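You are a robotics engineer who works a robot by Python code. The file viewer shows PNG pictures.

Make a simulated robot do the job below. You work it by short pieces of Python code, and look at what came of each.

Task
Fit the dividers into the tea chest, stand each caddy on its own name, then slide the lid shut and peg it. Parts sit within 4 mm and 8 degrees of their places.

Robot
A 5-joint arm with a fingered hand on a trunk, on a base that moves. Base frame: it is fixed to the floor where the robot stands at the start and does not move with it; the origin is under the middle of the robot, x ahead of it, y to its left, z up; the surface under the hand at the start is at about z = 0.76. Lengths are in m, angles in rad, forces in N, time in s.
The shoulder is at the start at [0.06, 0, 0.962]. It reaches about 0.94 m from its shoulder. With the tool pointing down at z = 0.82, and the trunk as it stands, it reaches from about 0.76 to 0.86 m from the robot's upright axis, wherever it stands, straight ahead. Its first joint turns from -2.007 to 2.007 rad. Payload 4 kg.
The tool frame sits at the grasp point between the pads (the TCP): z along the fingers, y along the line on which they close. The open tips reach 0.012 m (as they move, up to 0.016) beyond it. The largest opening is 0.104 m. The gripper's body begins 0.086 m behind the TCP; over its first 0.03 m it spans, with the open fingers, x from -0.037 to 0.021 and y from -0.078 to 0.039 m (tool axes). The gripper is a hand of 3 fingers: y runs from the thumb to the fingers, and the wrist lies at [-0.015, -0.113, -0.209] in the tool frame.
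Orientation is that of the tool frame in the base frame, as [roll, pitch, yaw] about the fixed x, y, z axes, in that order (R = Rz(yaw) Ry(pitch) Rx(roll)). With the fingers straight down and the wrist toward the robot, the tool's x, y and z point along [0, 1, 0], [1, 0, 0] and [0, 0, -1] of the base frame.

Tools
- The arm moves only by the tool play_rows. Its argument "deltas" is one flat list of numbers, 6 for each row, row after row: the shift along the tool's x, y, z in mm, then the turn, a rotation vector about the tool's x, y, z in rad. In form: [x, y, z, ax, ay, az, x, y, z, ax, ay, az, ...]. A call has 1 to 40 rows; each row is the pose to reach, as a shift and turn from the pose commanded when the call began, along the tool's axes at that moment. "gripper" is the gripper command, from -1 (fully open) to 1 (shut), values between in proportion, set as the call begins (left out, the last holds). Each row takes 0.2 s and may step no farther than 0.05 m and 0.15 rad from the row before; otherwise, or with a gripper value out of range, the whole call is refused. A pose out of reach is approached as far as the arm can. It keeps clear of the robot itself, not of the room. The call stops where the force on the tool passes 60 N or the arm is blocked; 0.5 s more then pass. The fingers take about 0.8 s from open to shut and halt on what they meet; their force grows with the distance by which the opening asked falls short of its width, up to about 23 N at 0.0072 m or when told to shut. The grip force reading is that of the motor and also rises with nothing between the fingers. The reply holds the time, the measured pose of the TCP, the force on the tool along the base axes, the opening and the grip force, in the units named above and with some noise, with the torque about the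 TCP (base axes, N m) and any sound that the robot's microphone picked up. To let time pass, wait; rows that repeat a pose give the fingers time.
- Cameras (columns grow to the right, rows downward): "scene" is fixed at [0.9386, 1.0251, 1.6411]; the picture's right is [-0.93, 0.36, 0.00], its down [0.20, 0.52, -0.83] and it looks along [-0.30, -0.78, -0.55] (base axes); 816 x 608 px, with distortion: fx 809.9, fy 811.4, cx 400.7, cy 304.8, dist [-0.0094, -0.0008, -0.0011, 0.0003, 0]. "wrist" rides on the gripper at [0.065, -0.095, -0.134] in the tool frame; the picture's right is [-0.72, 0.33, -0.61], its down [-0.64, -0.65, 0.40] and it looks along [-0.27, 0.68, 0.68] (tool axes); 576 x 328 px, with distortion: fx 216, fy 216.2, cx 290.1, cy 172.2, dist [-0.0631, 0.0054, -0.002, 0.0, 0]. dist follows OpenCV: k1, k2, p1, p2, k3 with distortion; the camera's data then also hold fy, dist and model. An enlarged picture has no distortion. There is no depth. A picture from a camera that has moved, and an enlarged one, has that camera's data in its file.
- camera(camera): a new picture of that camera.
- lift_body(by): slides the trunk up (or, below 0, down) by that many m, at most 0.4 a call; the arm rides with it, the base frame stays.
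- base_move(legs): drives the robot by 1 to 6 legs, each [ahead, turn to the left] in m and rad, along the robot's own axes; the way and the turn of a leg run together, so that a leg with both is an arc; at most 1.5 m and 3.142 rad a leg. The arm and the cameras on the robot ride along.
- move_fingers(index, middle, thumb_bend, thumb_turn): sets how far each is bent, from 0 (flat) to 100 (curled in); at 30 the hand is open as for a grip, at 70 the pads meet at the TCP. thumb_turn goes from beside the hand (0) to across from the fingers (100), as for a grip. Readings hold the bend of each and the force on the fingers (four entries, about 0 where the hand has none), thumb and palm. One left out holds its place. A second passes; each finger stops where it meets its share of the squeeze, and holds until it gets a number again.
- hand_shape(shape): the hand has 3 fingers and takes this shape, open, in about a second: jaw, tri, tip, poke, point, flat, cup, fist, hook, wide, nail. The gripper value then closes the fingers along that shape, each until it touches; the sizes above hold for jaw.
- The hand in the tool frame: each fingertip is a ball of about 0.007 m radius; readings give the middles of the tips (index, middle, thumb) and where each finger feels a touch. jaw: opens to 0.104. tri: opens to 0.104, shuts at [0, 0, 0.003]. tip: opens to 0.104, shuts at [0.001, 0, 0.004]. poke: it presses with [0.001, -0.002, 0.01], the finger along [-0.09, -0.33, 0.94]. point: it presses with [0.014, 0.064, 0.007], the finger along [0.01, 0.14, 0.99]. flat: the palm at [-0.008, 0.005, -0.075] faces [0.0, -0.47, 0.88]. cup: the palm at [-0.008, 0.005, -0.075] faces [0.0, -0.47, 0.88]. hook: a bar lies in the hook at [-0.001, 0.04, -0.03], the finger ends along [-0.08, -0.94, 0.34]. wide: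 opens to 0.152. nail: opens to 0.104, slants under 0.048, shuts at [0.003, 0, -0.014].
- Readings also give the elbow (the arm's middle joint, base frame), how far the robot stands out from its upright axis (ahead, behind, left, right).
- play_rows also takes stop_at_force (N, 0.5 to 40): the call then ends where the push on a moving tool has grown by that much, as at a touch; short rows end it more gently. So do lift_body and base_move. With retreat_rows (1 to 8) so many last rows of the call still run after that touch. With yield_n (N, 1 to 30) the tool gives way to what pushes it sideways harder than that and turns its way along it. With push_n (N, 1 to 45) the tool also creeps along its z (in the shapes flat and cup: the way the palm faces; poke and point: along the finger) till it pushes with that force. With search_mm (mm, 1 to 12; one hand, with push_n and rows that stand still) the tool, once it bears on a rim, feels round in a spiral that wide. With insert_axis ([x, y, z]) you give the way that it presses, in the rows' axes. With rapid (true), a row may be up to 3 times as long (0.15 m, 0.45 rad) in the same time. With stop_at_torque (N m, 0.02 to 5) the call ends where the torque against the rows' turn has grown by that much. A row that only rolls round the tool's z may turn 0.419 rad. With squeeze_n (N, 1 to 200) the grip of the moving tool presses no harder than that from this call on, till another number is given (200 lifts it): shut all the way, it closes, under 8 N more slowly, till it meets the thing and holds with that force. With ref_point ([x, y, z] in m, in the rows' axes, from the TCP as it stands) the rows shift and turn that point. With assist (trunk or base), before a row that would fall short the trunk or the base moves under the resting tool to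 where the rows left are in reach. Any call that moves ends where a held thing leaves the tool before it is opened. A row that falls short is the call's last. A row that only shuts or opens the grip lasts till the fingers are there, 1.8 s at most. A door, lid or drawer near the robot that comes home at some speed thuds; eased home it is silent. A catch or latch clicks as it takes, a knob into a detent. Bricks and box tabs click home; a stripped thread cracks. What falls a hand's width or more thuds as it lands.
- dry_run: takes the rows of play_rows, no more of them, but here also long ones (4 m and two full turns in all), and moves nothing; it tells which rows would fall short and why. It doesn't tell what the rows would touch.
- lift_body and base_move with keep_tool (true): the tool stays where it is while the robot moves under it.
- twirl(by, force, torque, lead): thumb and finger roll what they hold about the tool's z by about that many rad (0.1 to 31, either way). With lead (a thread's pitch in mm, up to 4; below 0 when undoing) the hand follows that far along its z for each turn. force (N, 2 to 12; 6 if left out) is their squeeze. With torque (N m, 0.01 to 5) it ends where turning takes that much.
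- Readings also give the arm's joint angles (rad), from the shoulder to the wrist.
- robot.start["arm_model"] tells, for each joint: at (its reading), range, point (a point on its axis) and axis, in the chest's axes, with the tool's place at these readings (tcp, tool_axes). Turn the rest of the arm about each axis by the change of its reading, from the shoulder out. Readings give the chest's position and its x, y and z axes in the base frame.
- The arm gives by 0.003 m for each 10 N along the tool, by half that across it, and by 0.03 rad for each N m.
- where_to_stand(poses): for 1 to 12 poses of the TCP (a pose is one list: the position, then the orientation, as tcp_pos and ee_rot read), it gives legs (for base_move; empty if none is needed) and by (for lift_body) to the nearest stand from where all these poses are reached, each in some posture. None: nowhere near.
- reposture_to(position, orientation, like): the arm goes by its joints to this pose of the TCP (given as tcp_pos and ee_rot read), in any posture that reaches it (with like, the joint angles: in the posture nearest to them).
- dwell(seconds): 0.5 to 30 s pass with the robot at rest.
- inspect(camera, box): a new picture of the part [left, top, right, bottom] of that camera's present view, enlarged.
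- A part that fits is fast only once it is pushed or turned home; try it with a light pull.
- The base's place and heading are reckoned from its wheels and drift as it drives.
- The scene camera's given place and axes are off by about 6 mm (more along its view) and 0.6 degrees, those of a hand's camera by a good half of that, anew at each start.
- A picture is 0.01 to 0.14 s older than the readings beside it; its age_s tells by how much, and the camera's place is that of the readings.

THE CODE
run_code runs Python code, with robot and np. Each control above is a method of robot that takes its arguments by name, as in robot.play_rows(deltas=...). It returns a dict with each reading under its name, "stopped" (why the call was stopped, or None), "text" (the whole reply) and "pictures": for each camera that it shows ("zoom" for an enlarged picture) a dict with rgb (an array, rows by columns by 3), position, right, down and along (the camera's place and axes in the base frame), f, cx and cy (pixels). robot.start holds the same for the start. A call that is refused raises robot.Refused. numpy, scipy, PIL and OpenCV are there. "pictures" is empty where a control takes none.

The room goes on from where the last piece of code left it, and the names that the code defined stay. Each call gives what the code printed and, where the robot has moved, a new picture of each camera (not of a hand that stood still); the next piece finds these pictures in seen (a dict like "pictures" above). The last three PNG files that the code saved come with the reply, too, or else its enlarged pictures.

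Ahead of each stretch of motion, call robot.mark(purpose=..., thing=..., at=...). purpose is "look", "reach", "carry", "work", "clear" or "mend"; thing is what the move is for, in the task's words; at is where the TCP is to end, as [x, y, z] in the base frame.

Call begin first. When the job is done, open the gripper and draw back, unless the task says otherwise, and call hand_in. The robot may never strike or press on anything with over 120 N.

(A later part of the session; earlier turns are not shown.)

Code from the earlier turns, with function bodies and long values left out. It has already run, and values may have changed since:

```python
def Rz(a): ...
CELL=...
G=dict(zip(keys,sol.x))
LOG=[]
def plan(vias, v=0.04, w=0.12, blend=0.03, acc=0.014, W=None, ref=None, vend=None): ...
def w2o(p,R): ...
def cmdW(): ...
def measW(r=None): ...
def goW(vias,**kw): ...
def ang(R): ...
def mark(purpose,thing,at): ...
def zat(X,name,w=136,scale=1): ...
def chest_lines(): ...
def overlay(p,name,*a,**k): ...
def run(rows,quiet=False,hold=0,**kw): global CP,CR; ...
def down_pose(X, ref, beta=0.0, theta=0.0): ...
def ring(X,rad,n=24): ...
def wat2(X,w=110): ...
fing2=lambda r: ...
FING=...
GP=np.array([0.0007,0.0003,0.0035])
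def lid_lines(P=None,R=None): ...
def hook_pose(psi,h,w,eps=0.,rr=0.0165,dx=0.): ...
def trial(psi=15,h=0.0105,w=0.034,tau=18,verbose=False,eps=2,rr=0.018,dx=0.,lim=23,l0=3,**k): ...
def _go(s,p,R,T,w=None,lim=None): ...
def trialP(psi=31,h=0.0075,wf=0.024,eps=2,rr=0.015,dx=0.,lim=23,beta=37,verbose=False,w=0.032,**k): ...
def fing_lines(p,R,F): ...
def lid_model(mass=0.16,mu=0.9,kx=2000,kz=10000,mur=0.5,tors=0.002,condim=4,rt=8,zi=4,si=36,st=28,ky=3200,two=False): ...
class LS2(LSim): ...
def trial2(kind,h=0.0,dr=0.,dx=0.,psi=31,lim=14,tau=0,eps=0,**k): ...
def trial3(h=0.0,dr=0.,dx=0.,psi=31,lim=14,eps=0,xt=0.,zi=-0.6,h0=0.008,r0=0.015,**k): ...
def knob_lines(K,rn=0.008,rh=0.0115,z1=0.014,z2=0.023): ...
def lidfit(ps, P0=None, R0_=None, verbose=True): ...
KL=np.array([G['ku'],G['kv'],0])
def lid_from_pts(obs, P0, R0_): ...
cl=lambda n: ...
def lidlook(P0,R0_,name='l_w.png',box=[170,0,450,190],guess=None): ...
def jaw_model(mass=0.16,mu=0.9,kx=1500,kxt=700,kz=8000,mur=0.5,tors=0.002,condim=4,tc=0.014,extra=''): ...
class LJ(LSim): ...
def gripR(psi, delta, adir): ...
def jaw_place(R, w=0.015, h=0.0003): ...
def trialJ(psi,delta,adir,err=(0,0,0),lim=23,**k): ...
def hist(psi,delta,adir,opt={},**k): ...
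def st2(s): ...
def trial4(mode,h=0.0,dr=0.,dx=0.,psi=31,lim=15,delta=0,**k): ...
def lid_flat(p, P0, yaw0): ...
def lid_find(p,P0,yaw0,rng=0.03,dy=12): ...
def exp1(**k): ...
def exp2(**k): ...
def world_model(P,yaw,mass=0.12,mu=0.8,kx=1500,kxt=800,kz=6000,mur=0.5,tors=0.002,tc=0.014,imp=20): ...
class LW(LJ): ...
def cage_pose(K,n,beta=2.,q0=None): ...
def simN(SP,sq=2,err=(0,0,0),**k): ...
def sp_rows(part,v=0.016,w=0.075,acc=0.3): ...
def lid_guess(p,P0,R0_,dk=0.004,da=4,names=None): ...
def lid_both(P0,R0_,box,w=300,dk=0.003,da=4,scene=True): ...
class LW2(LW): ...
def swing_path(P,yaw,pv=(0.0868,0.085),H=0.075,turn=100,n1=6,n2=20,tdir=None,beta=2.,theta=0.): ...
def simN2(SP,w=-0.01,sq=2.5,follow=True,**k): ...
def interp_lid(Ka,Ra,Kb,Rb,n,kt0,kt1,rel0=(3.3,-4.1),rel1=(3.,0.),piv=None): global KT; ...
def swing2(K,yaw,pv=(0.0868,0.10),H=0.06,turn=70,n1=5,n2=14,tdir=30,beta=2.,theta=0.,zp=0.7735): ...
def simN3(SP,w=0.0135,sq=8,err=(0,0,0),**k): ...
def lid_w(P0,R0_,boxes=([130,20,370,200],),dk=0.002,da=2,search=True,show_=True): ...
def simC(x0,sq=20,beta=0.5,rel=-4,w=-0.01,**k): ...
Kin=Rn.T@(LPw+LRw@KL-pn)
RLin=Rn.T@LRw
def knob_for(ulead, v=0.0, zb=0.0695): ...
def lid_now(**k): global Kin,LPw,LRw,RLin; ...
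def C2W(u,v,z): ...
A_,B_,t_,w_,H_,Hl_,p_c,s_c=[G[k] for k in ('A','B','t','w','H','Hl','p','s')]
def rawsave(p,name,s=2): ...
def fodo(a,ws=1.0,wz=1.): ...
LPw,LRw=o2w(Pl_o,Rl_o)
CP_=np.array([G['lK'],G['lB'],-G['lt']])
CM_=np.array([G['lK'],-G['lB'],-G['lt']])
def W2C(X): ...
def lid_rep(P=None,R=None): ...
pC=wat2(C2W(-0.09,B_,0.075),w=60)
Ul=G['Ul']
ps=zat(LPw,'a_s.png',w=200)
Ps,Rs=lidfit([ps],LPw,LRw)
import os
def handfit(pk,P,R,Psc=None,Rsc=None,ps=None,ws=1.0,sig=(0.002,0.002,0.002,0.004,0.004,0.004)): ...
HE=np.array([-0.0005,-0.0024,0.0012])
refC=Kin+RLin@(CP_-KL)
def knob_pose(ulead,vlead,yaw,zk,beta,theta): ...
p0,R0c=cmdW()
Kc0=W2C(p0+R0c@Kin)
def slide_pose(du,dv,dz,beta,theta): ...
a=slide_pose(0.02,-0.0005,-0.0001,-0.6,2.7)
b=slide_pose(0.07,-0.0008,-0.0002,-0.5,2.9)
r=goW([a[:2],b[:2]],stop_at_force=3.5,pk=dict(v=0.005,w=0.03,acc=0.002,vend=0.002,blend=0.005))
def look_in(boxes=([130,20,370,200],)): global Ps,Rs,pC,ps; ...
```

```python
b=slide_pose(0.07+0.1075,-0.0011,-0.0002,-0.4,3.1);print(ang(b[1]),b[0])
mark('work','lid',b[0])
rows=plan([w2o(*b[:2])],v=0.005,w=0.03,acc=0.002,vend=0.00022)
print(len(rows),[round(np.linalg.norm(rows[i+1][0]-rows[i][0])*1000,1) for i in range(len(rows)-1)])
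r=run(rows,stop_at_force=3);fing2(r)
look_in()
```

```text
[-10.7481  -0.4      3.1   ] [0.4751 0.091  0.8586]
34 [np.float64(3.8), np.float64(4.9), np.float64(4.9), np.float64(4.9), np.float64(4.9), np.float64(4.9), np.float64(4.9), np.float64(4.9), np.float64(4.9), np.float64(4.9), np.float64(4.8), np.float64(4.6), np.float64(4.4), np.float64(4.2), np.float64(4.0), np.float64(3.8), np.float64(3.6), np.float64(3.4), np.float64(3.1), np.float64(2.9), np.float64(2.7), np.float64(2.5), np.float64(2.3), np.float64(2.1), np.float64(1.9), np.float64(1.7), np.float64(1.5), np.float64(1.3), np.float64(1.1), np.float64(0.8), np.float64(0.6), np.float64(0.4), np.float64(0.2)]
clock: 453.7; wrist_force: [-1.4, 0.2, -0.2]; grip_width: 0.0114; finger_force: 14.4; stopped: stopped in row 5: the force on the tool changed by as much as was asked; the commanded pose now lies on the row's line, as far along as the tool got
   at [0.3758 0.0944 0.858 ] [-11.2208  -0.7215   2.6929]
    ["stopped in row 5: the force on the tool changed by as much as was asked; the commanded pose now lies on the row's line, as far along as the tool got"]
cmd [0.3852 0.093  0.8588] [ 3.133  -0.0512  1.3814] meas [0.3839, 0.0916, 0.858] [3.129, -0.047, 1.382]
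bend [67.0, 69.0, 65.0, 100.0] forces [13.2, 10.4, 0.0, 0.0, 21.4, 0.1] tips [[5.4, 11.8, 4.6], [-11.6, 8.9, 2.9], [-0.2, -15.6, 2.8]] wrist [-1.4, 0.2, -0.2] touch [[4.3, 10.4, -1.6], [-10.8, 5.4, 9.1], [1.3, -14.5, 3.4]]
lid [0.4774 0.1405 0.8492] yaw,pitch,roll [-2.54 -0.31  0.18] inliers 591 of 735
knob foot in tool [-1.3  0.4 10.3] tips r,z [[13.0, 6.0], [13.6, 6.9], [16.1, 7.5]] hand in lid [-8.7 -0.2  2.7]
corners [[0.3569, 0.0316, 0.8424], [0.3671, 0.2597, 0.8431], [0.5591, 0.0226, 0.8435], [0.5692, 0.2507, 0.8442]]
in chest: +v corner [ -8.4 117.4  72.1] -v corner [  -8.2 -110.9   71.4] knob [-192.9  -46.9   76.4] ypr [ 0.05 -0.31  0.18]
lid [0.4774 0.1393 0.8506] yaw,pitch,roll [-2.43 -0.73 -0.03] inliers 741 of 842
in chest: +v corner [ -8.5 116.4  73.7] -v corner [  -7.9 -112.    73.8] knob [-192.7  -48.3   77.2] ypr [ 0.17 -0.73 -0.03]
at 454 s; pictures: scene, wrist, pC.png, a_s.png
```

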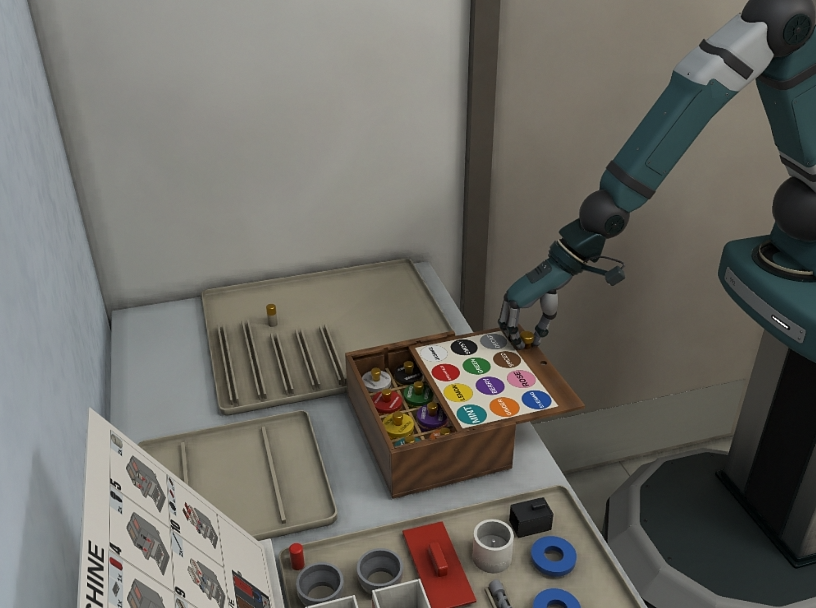

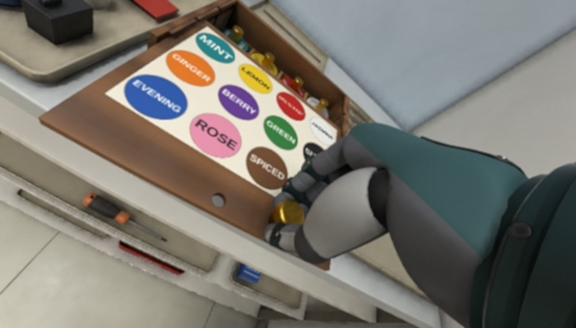

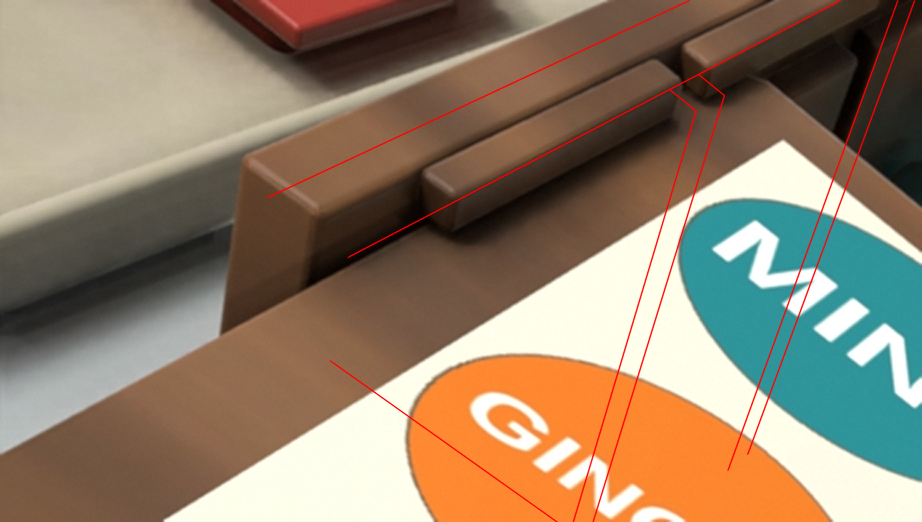

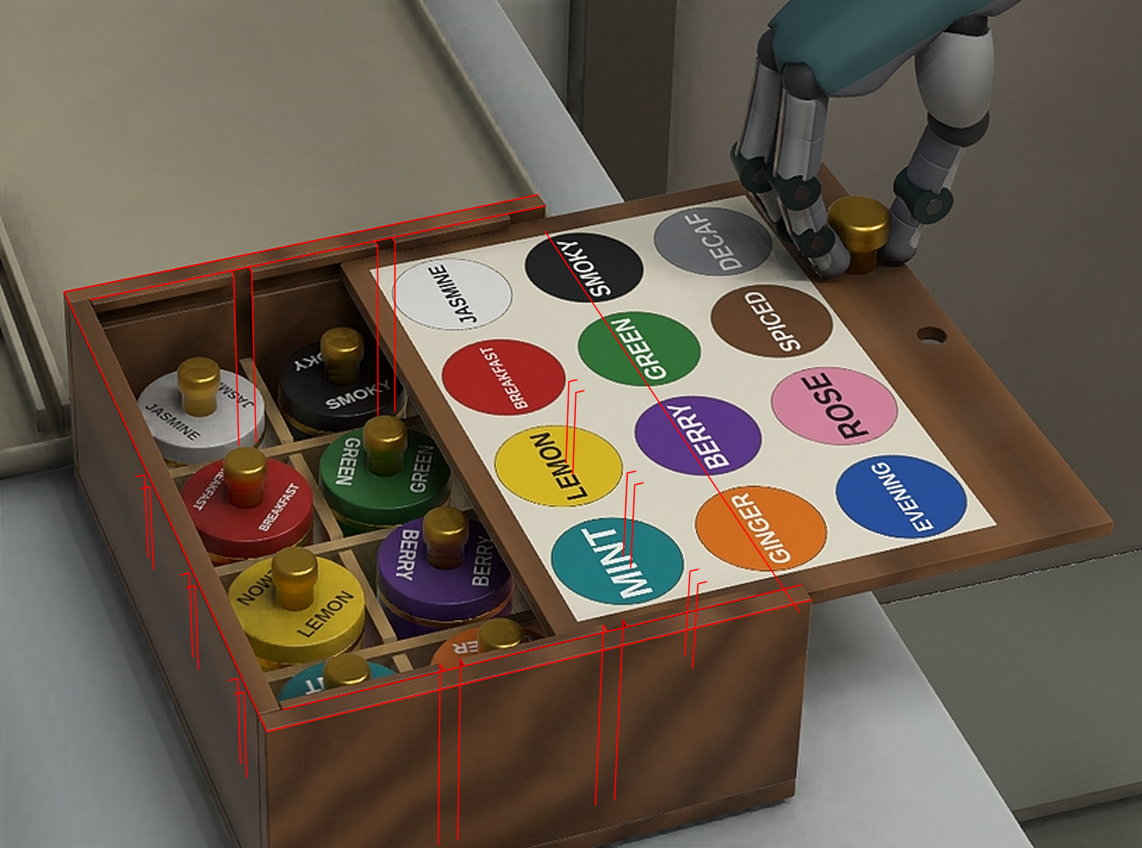

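```python
print(CELL)
hk=G['kz']-(G['dz']-G['dh']);print('caddy height',hk)
ls=[]
for n,(a_,b_) in CELL.items():
    ls.append(ring(C2W(a_*p_c,b_*p_c,hk),0.0075));ls.append(ring(C2W(a_*p_c,b_*p_c,G['dh']),0.023))
ps=zat(C2W(0.01,0.01,0.06),'a_s.png',w=150);overlay(ps,'a_s.png',[np.concatenate(ls),lid_lines(Ps,Rs)[:8]],scale=1.5)
pw=wat2(C2W(0.0,0.03,0.07),w=110);rawsave(pw,'pw.png')
pC=wat2(C2W(-0.06,B_,0.078),w=90);rawsave(pC,'pC.png')
```

```text
{'mint': (1, 1.5), 'lemon': (1, 0.5), 'breakfast': (1, -0.5), 'jasmine': (1, -1.5), 'ginger': (0, 1.5), 'berry': (0, 0.5), 'green': (0, -0.5), 'smoky': (0, -1.5), 'evening': (-1, 1.5), 'rose': (-1, 0.5), 'spiced': (-1, -0.5), 'decaf': (-1, -1.5)}
caddy height 0.06309653253857839
at 454 s; pictures: a_s.png, pw.png, pC.png
```

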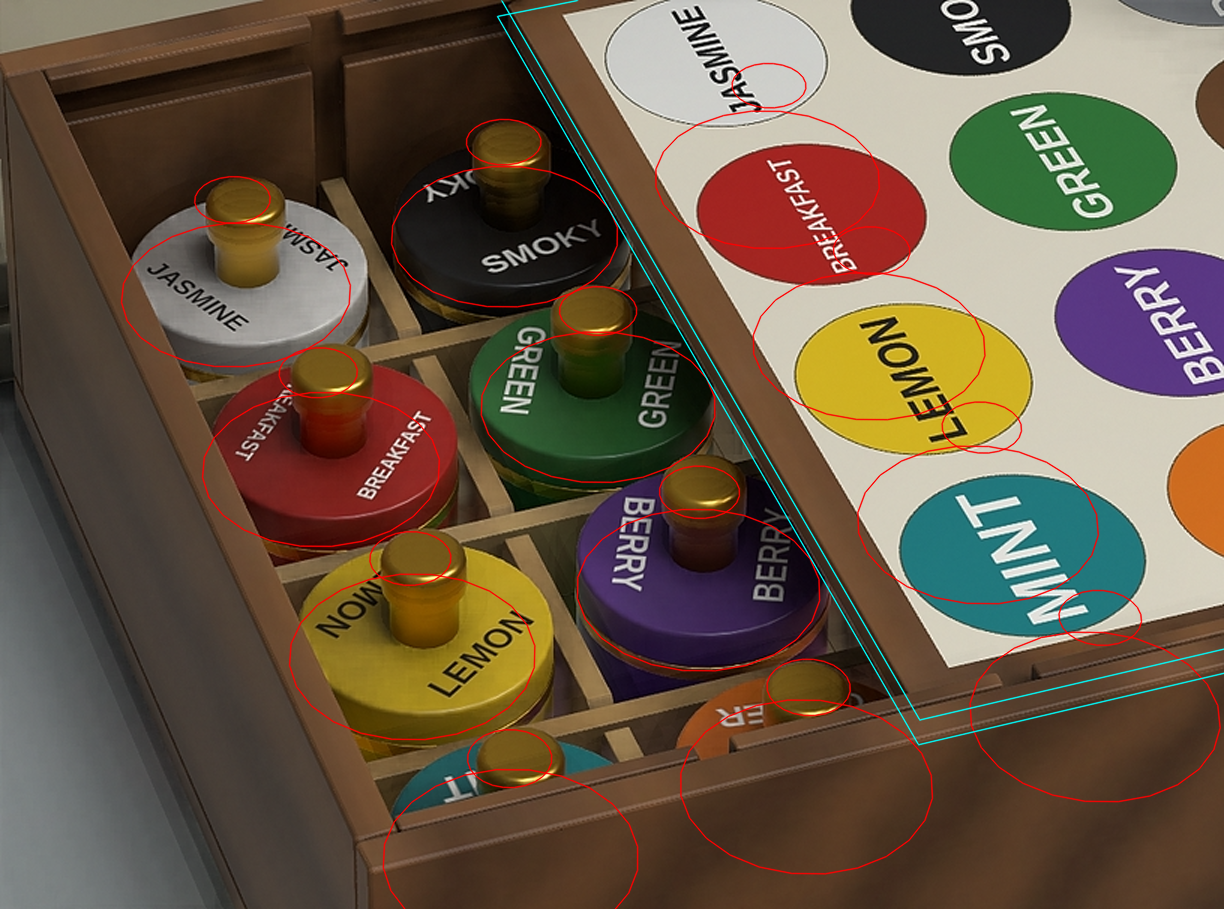

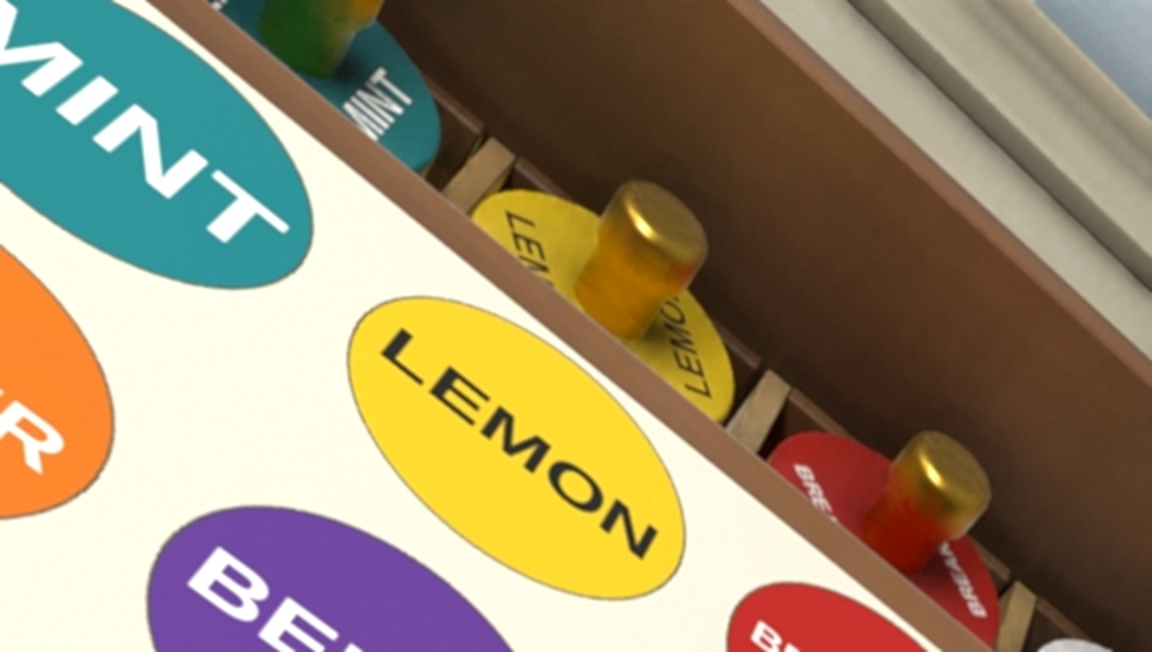

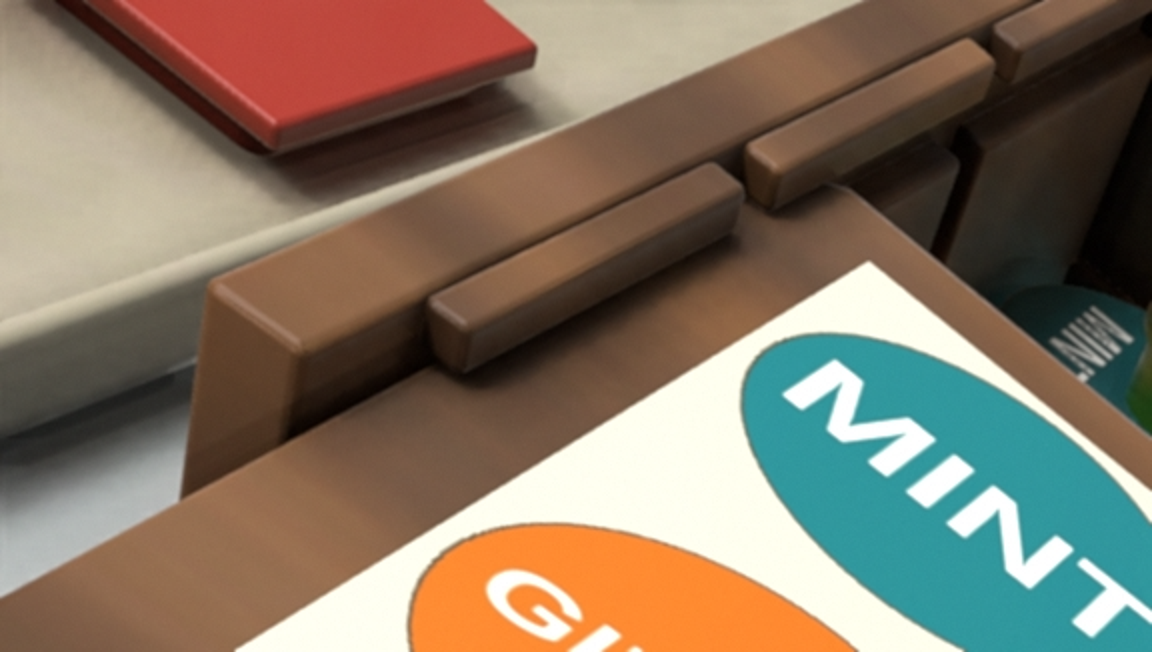

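```python
pk3=[(pC,(209,286),(-A_-t_-w_,B_+t_+w_,H_)),(pC,(303,354),(-A_-t_-w_,B_+t_,H_)),(pC,(466,329),(-Ul,B_,H_)),(pC,(742,191),(-p_c/2-s_c/2,B_,H_)),(pC,(778,170),(-p_c/2+s_c/2,B_,H_)),(pC,(991,68),(p_c/2-s_c/2,B_,H_)),(pC,(1023,44),(p_c/2+s_c/2,B_,H_))]
ps=zat(LPw,'a_s.png',w=200);Ps,Rs=lidfit([ps],LPw,LRw);os.remove('a_s.png')
handfit(pk3,LPw,LRw);aE,Pt,Rt_=handfit(pk3,LPw,LRw,Ps,Rs,ps,1.0)
print(cmdW()[0],measW()[0],W2C(cmdW()[0]+cmdW()[1]@Kin)*1000)
print([l['wrist_force'] for l in LOG[-8:]])
```

```text
lid [0.4774 0.1393 0.8505] yaw,pitch,roll [-2.43 -0.74 -0.04] inliers 774 of 842
hand error mm [-0.8 -3.6 -1.3] deg [-0.   -0.14  0.23] res [-1.  -1.4  2.   1.5 -0.9  0.6  0.1 -0.8 -0.2  0.7  1.5 -3.  -1.5  2.4] [-0.4 -1.8 -0.7 -0. ]
in chest: +v corner [ -9.6 114.5  71.2] -v corner [  -8.5 -113.9   70.5] knob [-193.5  -50.6   75. ] ypr [ 0.28 -0.45  0.18]
hand error mm [-1.  -3.8 -0.8] deg [-0.1  -0.11  0.24] res [-0.9 -1.5  2.1  1.5 -1.   0.6  0.  -0.8 -0.3  0.8  1.4 -3.  -1.6  2.4] [0.2 0.1 0.2 0.2]
in chest: +v corner [ -9.9 114.4  71.4] -v corner [  -8.7 -114.    71. ] knob [-193.7  -50.7   75.5] ypr [ 0.3  -0.43  0.08]
[0.3771 0.0957 0.8588] [0.3758 0.0944 0.858 ] [-192.879   -46.8945   76.3734]
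[[-0.3, 0.1, 1.8], [0.6, 1.0, -2.9], [-0.1, -0.2, -1.8], [0.1, -0.3, -2.1], [-0.4, 0.4, -1.9], [-0.5, -0.6, -0.4], [-0.4, -0.3, -2.1], [-1.4, 0.2, -0.2]]
at 454 s; pictures: 1157_zoom.png
```

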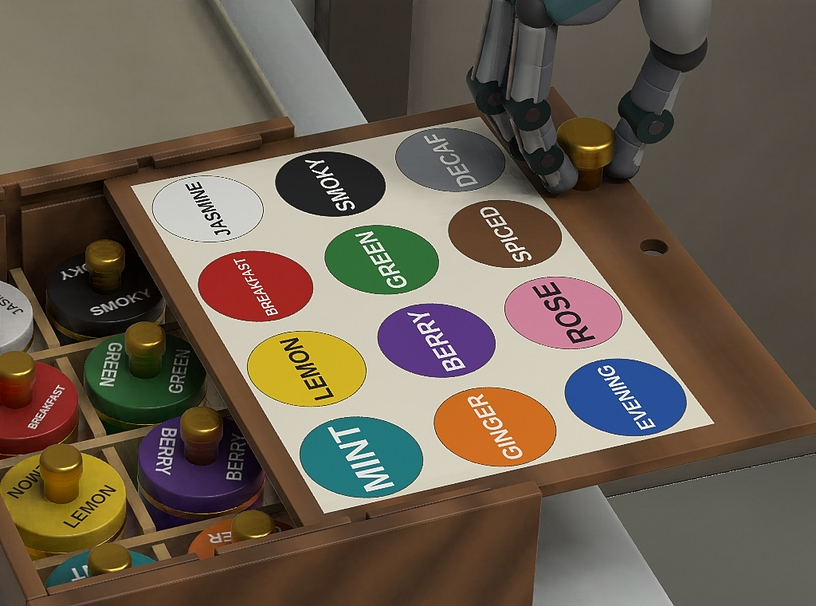

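```python
p0,R0c=cmdW();Kc0=W2C(p0+R0c@Kin)
a=slide_pose(0.003,0.0005,0.0012,-0.5,2.8);b=slide_pose(0.0985,0.0006,0.0011,-0.4,3.1)
rows=plan([w2o(*a[:2]),w2o(*b[:2])],v=0.005,w=0.03,acc=0.001,vend=0.00025,blend=0.001)
print(len(rows))
r=run(rows,stop_at_force=3.5);fing2(r)
look_in()
```

```text
32
clock: 460.4; wrist_force: [-1.2, 1.0, -1.8]; grip_width: 0.0114; finger_force: 14.0; stopped: stopped in row 31: the force on the tool changed by as much as was asked; the commanded pose now lies on the row's line, as far along as the tool got
   at [0.4732 0.0918 0.8592] [-10.7624  -0.3777   3.2659]
    ["stopped in row 31: the force on the tool changed by as much as was asked; the commanded pose now lies on the row's line, as far along as the tool got"]
cmd [0.4818 0.0898 0.8599] [ 3.1344 -0.0541  1.3919] meas [0.4813, 0.0897, 0.8592] [3.135, -0.057, 1.39]
bend [67.0, 69.0, 65.0, 100.0] forces [12.8, 5.5, 0.1, 0.0, 21.0, 0.1] tips [[5.4, 11.8, 4.6], [-12.4, 9.3, 2.7], [-1.4, -14.3, 3.2]] wrist [-1.2, 1.0, -1.8] touch [[4.1, 11.3, -2.1], [-13.7, 6.5, 7.7], [1.1, -13.1, 3.0]]
lid [0.5741 0.1357 0.8492] yaw,pitch,roll [-2.54  0.09 -0.35] inliers 579 of 727
knob foot in tool [-2.2  0.7 10.2] tips r,z [[13.2, 6.1], [13.6, 6.9], [15.1, 6.9]] hand in lid [-8.1 -0.4  3.5]
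corners [[0.4536, 0.0267, 0.8443], [0.4637, 0.2549, 0.8429], [0.6558, 0.0178, 0.844], [0.6659, 0.2459, 0.8426]]
in chest: +v corner [ 88.4 117.   70.4] -v corner [  88.6 -111.4   71.8] knob [-96.1 -47.3  77.5] ypr [ 0.05  0.09 -0.35]
lid [0.5738 0.1355 0.8509] yaw,pitch,roll [-2.6  -0.   -0.31] inliers 731 of 841
in chest: +v corner [ 88.3 116.7  72.4] -v corner [  88.2 -111.7   73.6] knob [-96.4 -47.4  79. ] ypr [-0.01 -0.   -0.31]
at 460 s; pictures: scene, wrist, pC.png, a_s.png
```

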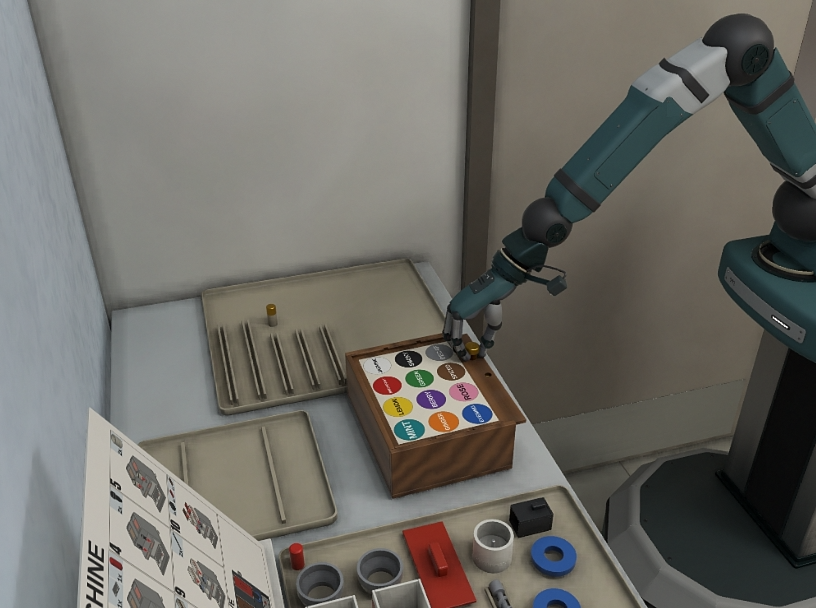

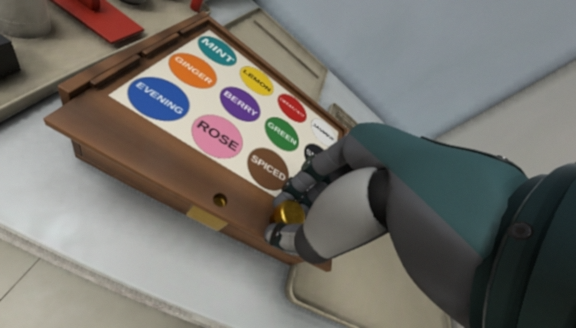

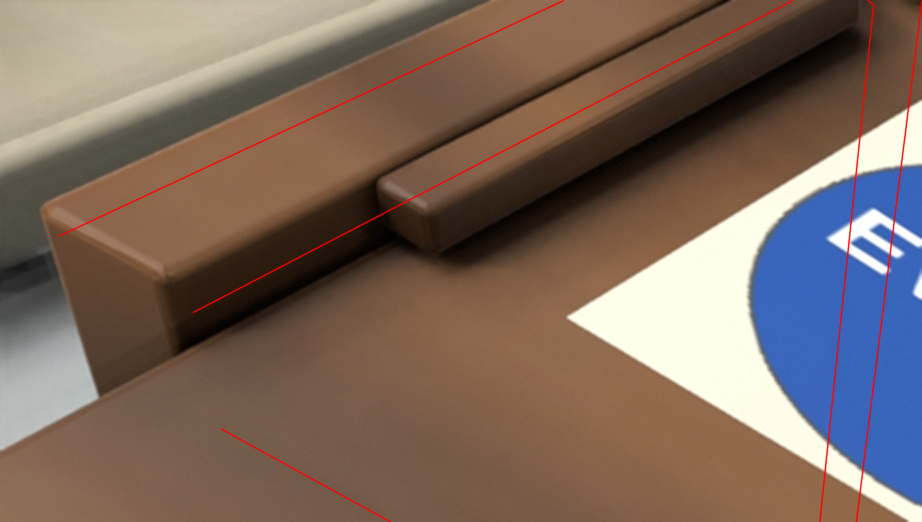

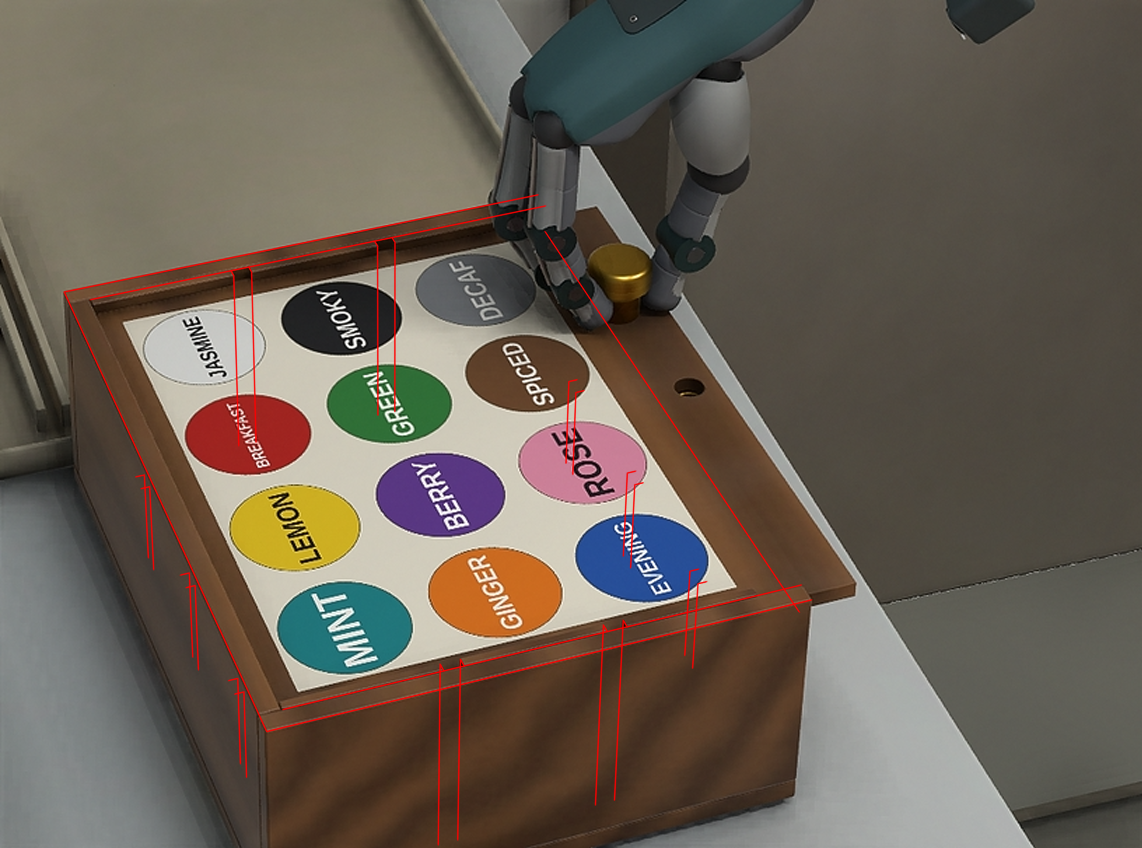

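```python
Hh=LPw+LRw@np.array([G['hu'],G['hv'],0])
pH=wat2(Hh,w=70);overlay(pH,'pH.png',[ring(Hh,0.005),ring(Hh-[0,0,0.0058],0.005)],scale=1.6)
ps=zat(Hh,'a_s.png',w=136);rawsave(ps,'a_s.png',2)
pp=zat([0.729,-0.248,0.79],'peg_s.png',w=136);rawsave(pp,'peg_s.png',2)
print(Hh)
```

```text
[0.4698 0.1401 0.8493]
at 460 s; pictures: pH.png, a_s.png, peg_s.png
```

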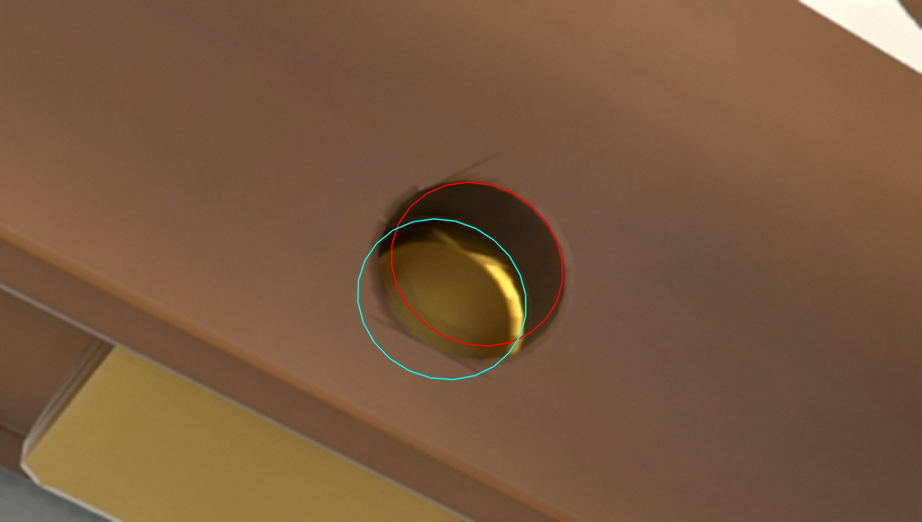

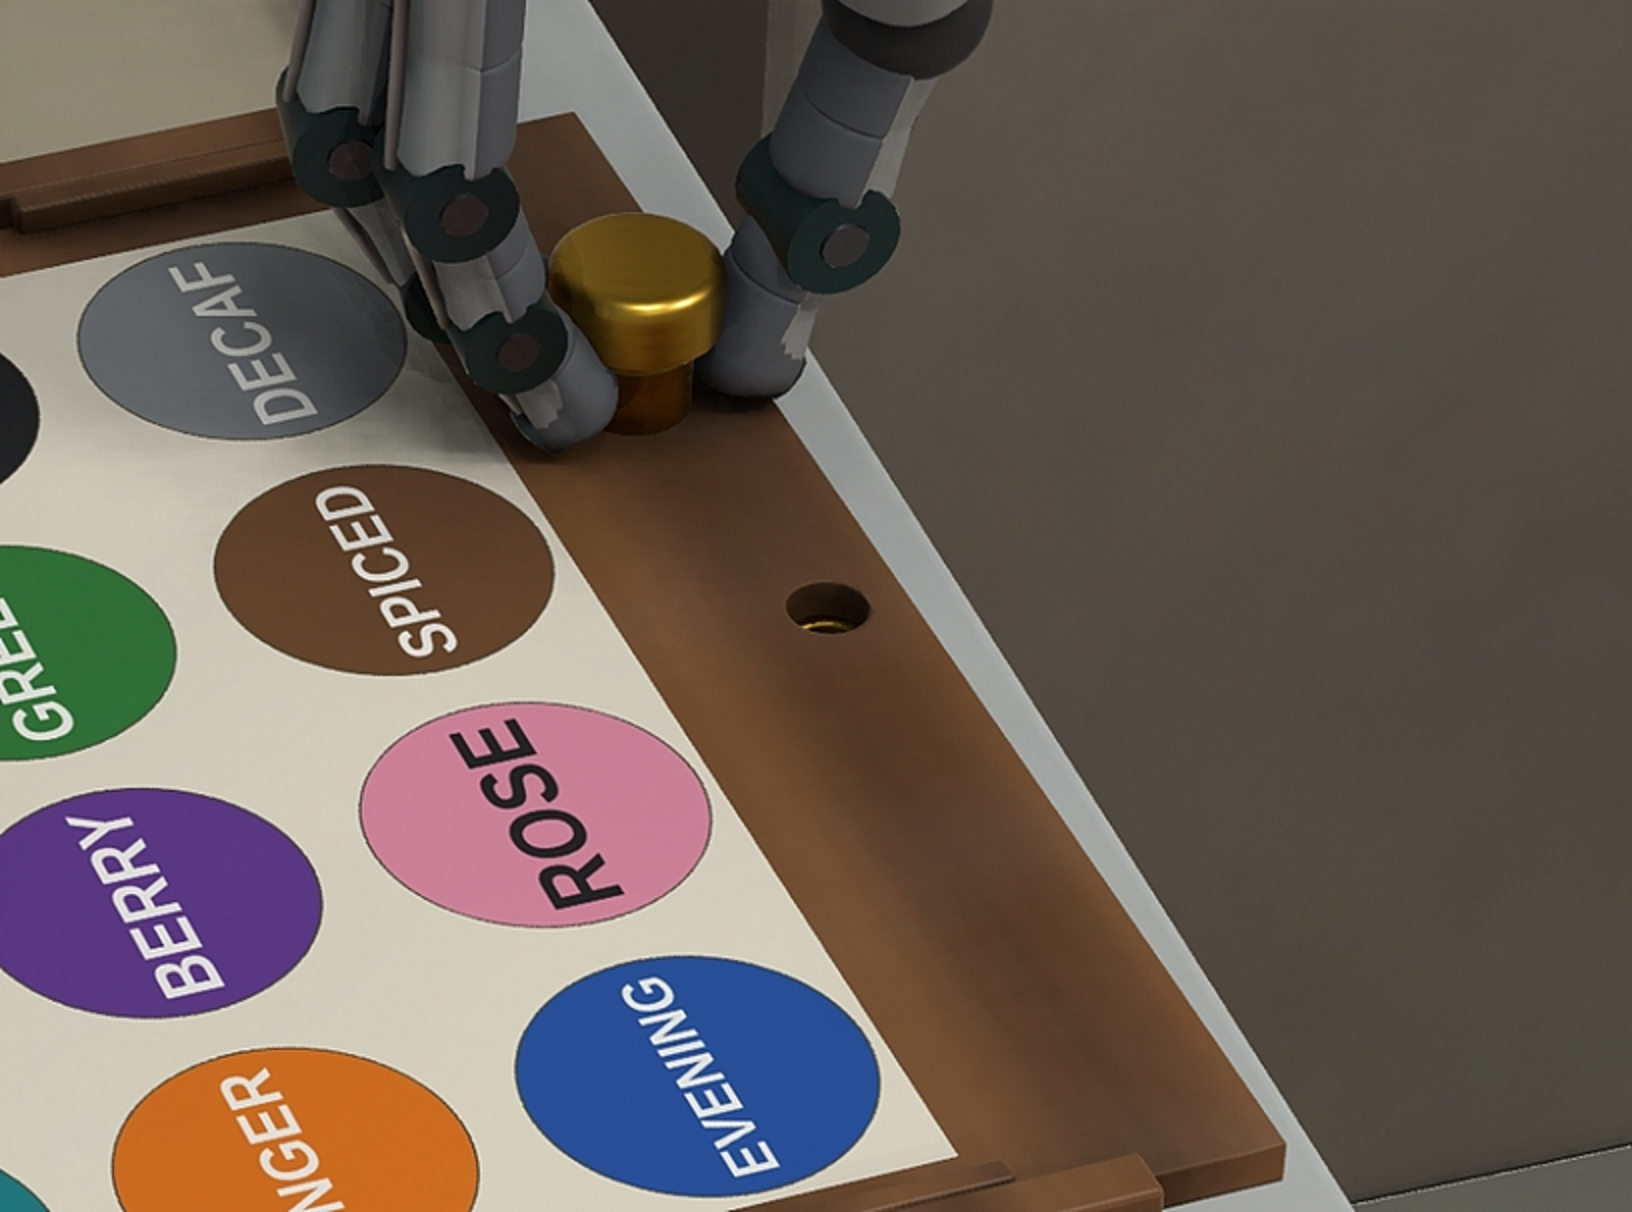

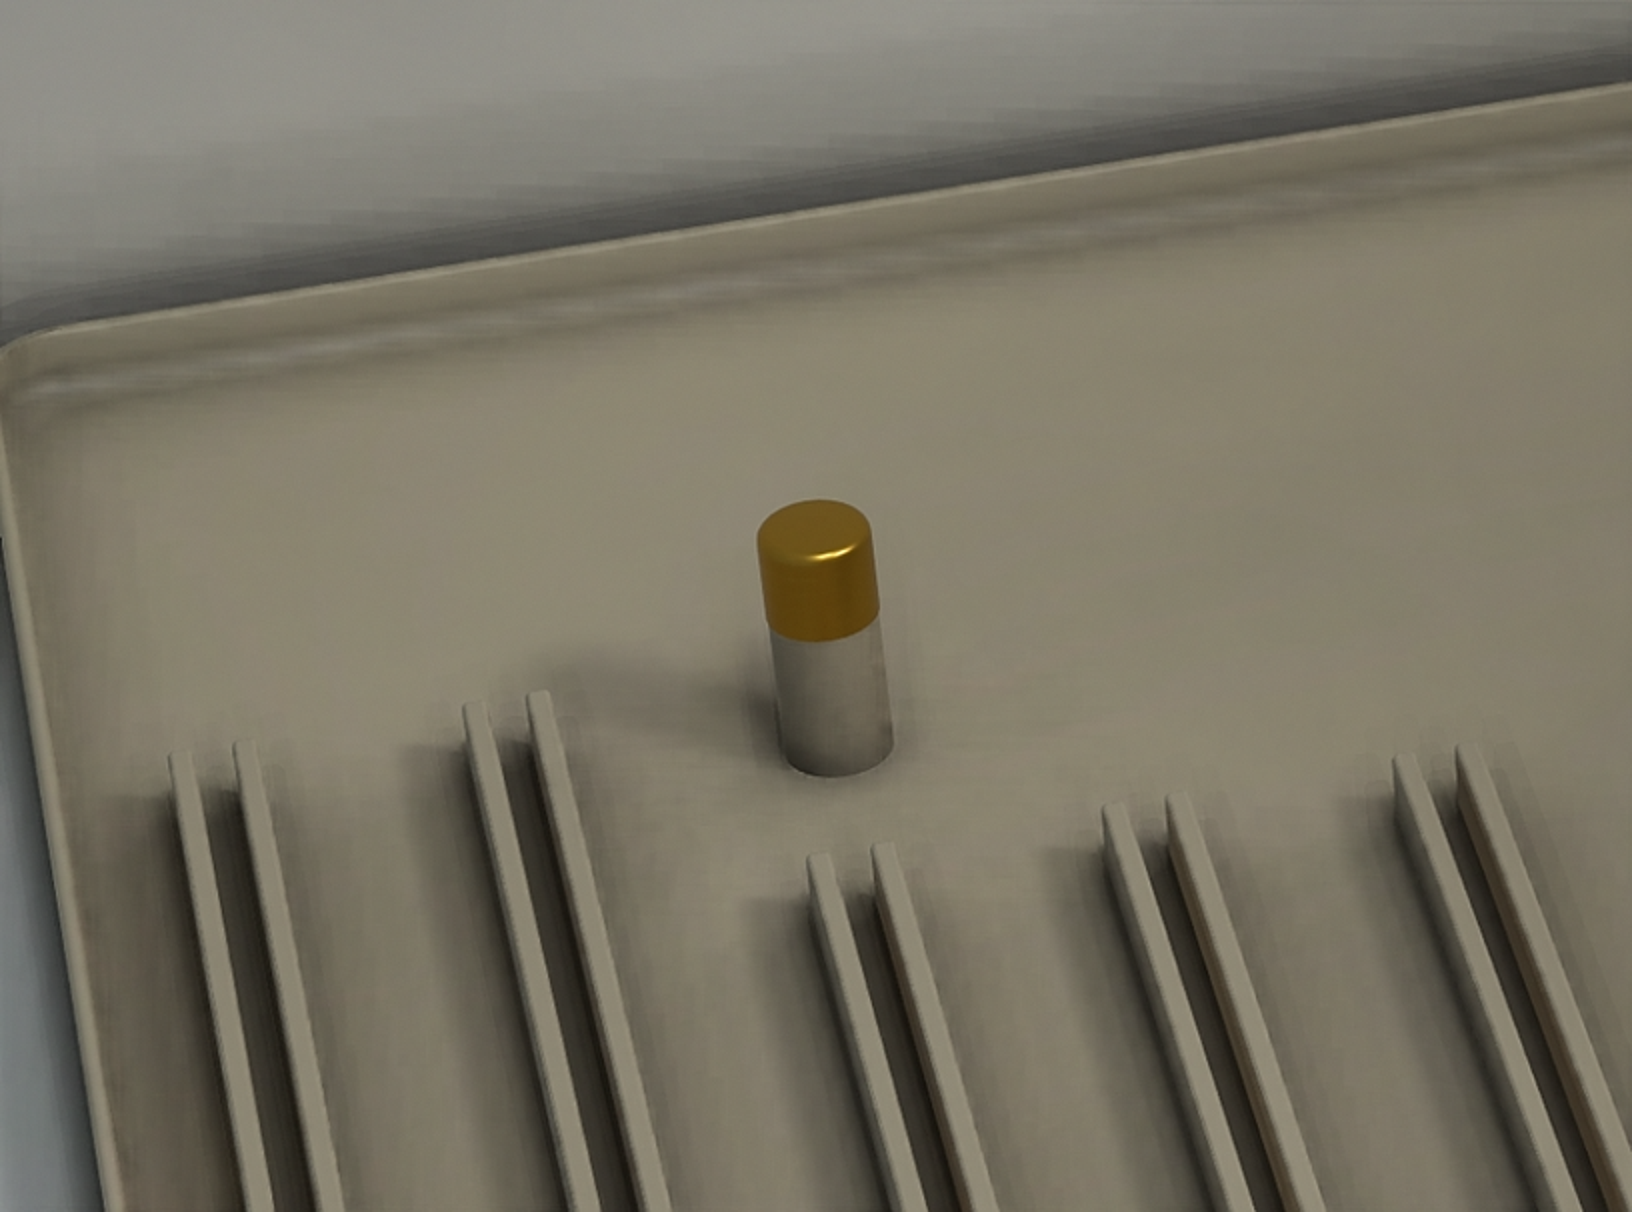

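```python
print('GP',GP,'FING',FING if 'FING' in globals() else None)
import types
names=[k for k,v in globals().items() if isinstance(v,types.FunctionType) and v.__module__ in (None,'__main__',globals().get('__name__'))]
print(names)
tl=[l for l in LOG if l.get('shape')=='tip']
for l in tl[::12][:14]: print(l['clock'],l['grip_width'],l['finger_force'],np.round(np.array(l['fingertips'])*1000,1).tolist(),l['finger forces'])
```

```text
GP [0.0007 0.0003 0.0035] FING [[((0.9, 12.5, 3.9), 7), ((2, np.float64(22.8), np.float64(-9.1)), 7), ((5, np.float64(30.7), np.float64(-33.4)), 7.7), ((9, 31, -75), 9)], [((-8.5, -3, -55), 7), ((-9, 2, -34), 7), ((-11, 30, -30), 7.7), ((-11, 31, -75), 9)], [((0, -12.3, 2.6), 8), ((0, -23.5, -16), 8.5), ((0, -34, -47), 11), ((0, -25, -85), 17)]]
['v', 'zoom', 'camR', 'ray', 'onz', 'tri', 'R_of', 'proj', 'fk_chest', 'rows_from', 'Rz', 'pose6', 'zs', 'up', 'co', 'is_scene', 'cc', 'chw', 'res', 'vert', 'ob', 'env', 'resG', 'show', 'tool_yz', 'totool', 'tf', 'chest_T', 'fk', 'ik', 'Ry', 'Rx', 'ori', 'tips_dry', 'sync', 'plan', 'run', 'go', 'gv', 'cap', 'odo_T', 'cw', 'samp', 'find_circle', 'circles', 'coarse', 'tipsW', 'obtip', 'pkey', 'bundle', 'w2o', 'o2w', 'cmdW', 'measW', 'baseW', 'goW', 'Wfree', 'ikW', 'ang', 'mark', 'zat', 'wat', 'plate_lines', 'chest_lines', 'overlay', 'tipsWW', 'rack', 'obD', '_env', 'toolpose', 'heldT', 'newheld', 'obH', 'tool_for', 'held_pose', 'eul', 'drive_for', 'new_epoch', '_overlay', 'cwp', 'held_lines', 'localize', 'refit', 'report', 'cmdT', 'look_held', 'Cv', 'rel', 'relocal', 'picksL', 'seated', 'hline', 'nd', 'short_pick', 'fing', 'hand_for', 'wpair', 'picksS', 'reportS', 'nudge', 'release_short', 'fetch_short', 'grip_short', 'pinch_pose', 'correction', 'names', 'shoulderW', 'down_pose', 'knob', 'ring', 'caddy_lines',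 'cap2', 'wat2', 'grid', 'fing2', 'on_tool_x', 'sil', 'fit_caddy', 'sil_lines', 'cellX', 'carry_rows', 'clear_report', 'check_held', 'tool_ray', 'tri2', 'lower', 'balls', 'chest_gap', 'place_pose', 'drop_for', 'wall_gap', 'scene_check', 'let_go', 'reach_hover', 'hover_check', 'take', 'knob_in_hand', 'bring', 'fetch', 'set_down', 'pre', 'firm', 'fit6', 'tiltR', 'multi_fit', 'f_', 'up_pose', 'slerpv', 'timed', 'wrist_shift', 'fit_caddy2', 'circ_obs', 'tfi', 'knob_seen', 'set_back', 'let_go_thumb', 'reach_tip', 'pinch', 'lagged', 'lid_lines', 'on_lid_plane', 'rim_lines', 'lid_model', 'hook_pose', 'trial', '_go', 'trialP', 'fing_lines', 'trial2', 'trial3', 'knob_lines', 'lidfit', 'lid_from_pts', 'cl', 'lidlook', 'jaw_model', 'gripR', 'jaw_place', 'trialJ', 'hist', 'st2', 'trial4', 'lid_flat', 'lid_find', 'exp1', 'exp2', 'world_model', 'cage_pose', 'swing_path', 'simN', 'sp_rows', 'lid_guess', 'lid_both', 'simN2', 'interp_lid', 'swing2', 'simN3', 'lid_w', 'simC', 'knob_for', 'lid_now', 'C2W', 'rawsave', 'fodo', 'W2C', 'lid_rep', 'handfit', 'knob_pose', 'look_in', 'slide_pose']
309.7 0.0958 0.1 [[0.9, 56.6, 3.3], [-9.8, -4.1, -42.7], [0.0, -58.7, 2.0]] [0.0, 0.1, 0.1, 0.1, 0.1, 0.0]
351.7 0.008 5.0 [[1.1, 9.6, 4.9], [-8.5, -2.7, -57.8], [-0.3, -15.2, 3.0]] [4.9, 0.0, 0.1, 0.1, 5.0, 0.1]
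at 460 s; pictures: none, as the robot has not moved
```

```python
last=None
for l in LOG:
    if l.get('finger_force',0)>3 and 120<l['clock']<380:
        print(l['clock'],l.get('shape'),l['grip_width'],l['finger_force'],np.round(np.array(l['fingertips'])*1000,1).tolist(),l['finger forces'][:2],l['finger forces'][4]) if (last is None or l['clock']-last>7) else None
        if last is None or l['clock']-last>7: last=l['clock']
```

```text
122.2 fingers 0.003 9.4 [[1.6, 17.3, -13.3], [-8.4, -4.2, -47.2], [1.4, 4.0, -0.6]] [7.6, 0.0] 11.1
135.3 fingers 0.0039 5.3 [[2.0, 13.1, -13.8], [-9.1, -3.7, -47.9], [4.5, -1.2, -1.6]] [4.7, 0.1] 5.1
143.2 fingers 0.0038 4.7 [[2.8, 13.4, -12.9], [-9.1, -3.7, -47.9], [6.2, -0.1, -0.7]] [4.8, 0.1] 4.7
156.1 fingers 0.0038 4.4 [[3.3, 14.9, -13.1], [-9.1, -3.7, -47.9], [3.1, 1.5, -0.5]] [3.4, 0.0] 4.6
164.3 fingers 0.0034 5.0 [[3.3, 16.5, -13.5], [-9.1, -3.7, -47.9], [2.4, 1.9, -1.2]] [4.7, 0.1] 4.7
176.5 jaw 0.0369 3.7 [[6.1, 24.4, 2.9], [-10.9, 26.2, 4.0], [0.3, -23.8, 3.1]] [0.0, 0.1] 0.0
184.6 jaw 0.0076 10.0 [[6.7, 7.8, 4.0], [-10.9, 9.8, 3.6], [0.7, -12.5, 2.0]] [4.6, 5.1] 8.4
195.1 jaw 0.0059 8.5 [[6.3, 8.4, 3.5], [-11.5, 8.0, 3.8], [-0.2, -12.8, 3.4]] [3.5, 4.2] 7.5
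204.3 jaw 0.0084 5.4 [[6.1, 7.5, 3.4], [-11.6, 11.4, 4.1], [-0.3, -14.9, 3.0]] [1.5, 2.0] 2.6
211.4 jaw 0.0056 7.4 [[6.6, 6.2, 3.9], [-11.0, 10.2, 3.2], [0.2, -13.4, 3.1]] [3.7, 5.7] 7.2
219.1 jaw 0.0091 6.4 [[5.4, 7.8, 3.5], [-11.1, 12.6, 3.7], [0.2, -11.9, 3.1]] [3.0, 3.8] 4.8
227.9 jaw 0.0045 6.0 [[5.7, 6.0, 3.5], [-10.9, 10.3, 3.7], [1.1, -9.3, 2.8]] [1.9, 5.3] 3.4
238.0 jaw 0.0052 9.6 [[7.1, 8.5, 4.3], [-10.5, 11.4, 5.1], [-0.2, -11.4, 2.5]] [5.6, 7.5] 9.6
250.0 jaw 0.0057 6.3 [[5.4, 11.2, 3.8], [-10.9, 9.1, 3.4], [-0.1, -12.7, 3.3]] [4.1, 2.8] 5.9
258.7 jaw 0.0082 8.7 [[5.4, 11.2, 3.8], [-10.8, 8.6, 4.1], [0.1, -12.1, 3.0]] [5.8, 5.2] 8.3
267.0 jaw 0.005 9.0 [[5.8, 7.9, 3.0], [-10.7, 9.5, 4.3], [0.2, -12.9, 3.5]] [3.8, 5.4] 8.6
279.0 jaw 0.0107 7.5 [[6.0, 11.0, 2.9], [-10.3, 8.2, 3.5], [0.3, -14.5, 2.4]] [1.0, 0.8] 1.9
288.5 jaw 0.0068 8.9 [[5.7, 9.2, 3.4], [-10.5, 7.3, 4.4], [-1.3, -13.1, 3.4]] [6.9, 4.1] 8.2
296.5 jaw 0.0057 6.1 [[5.8, 10.0, 4.2], [-10.7, 9.5, 4.6], [-0.1, -12.9, 2.9]] [2.8, 4.7] 7.2
304.7 jaw 0.0059 9.1 [[5.7, 8.5, 2.8], [-11.7, 8.3, 4.8], [-0.1, -11.5, 2.8]] [4.0, 5.6] 8.8
315.4 tip 0.0107 4.7 [[0.9, 12.3, 3.9], [-8.5, -3.1, -55.1], [0.5, -13.0, 1.8]] [4.7, 0.1] 4.6
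323.8 tip 0.0108 5.1 [[0.9, 12.3, 3.9], [-9.5, -2.4, -56.5], [0.5, -13.0, 1.8]] [5.2, 0.0] 4.9
331.9 tip 0.0074 5.0 [[1.1, 11.2, 4.3], [-6.7, -3.5, -56.2], [0.0, -14.9, 2.5]] [5.6, 0.0] 5.2
340.0 tip 0.0073 5.1 [[1.1, 11.2, 4.3], [-7.9, -2.9, -57.3], [0.0, -14.9, 2.5]] [5.8, 0.0] 5.2
347.4 tip 0.0079 5.1 [[1.1, 10.7, 5.1], [-8.5, -3.1, -52.7], [-0.3, -15.2, 3.0]] [5.8, 0.0] 5.2
356.3 tip 0.008 5.0 [[0.5, 10.9, 5.3], [-8.5, -2.7, -57.8], [0.9, -14.3, 3.5]] [5.4, 0.1] 5.4
365.9 tip 0.013 5.4 [[0.3, 12.4, 4.1], [-7.1, -2.9, -57.2], [0.3, -13.8, 3.1]] [3.3, 0.0] 3.5
at 460 s; pictures: none, as the robot has not moved
```

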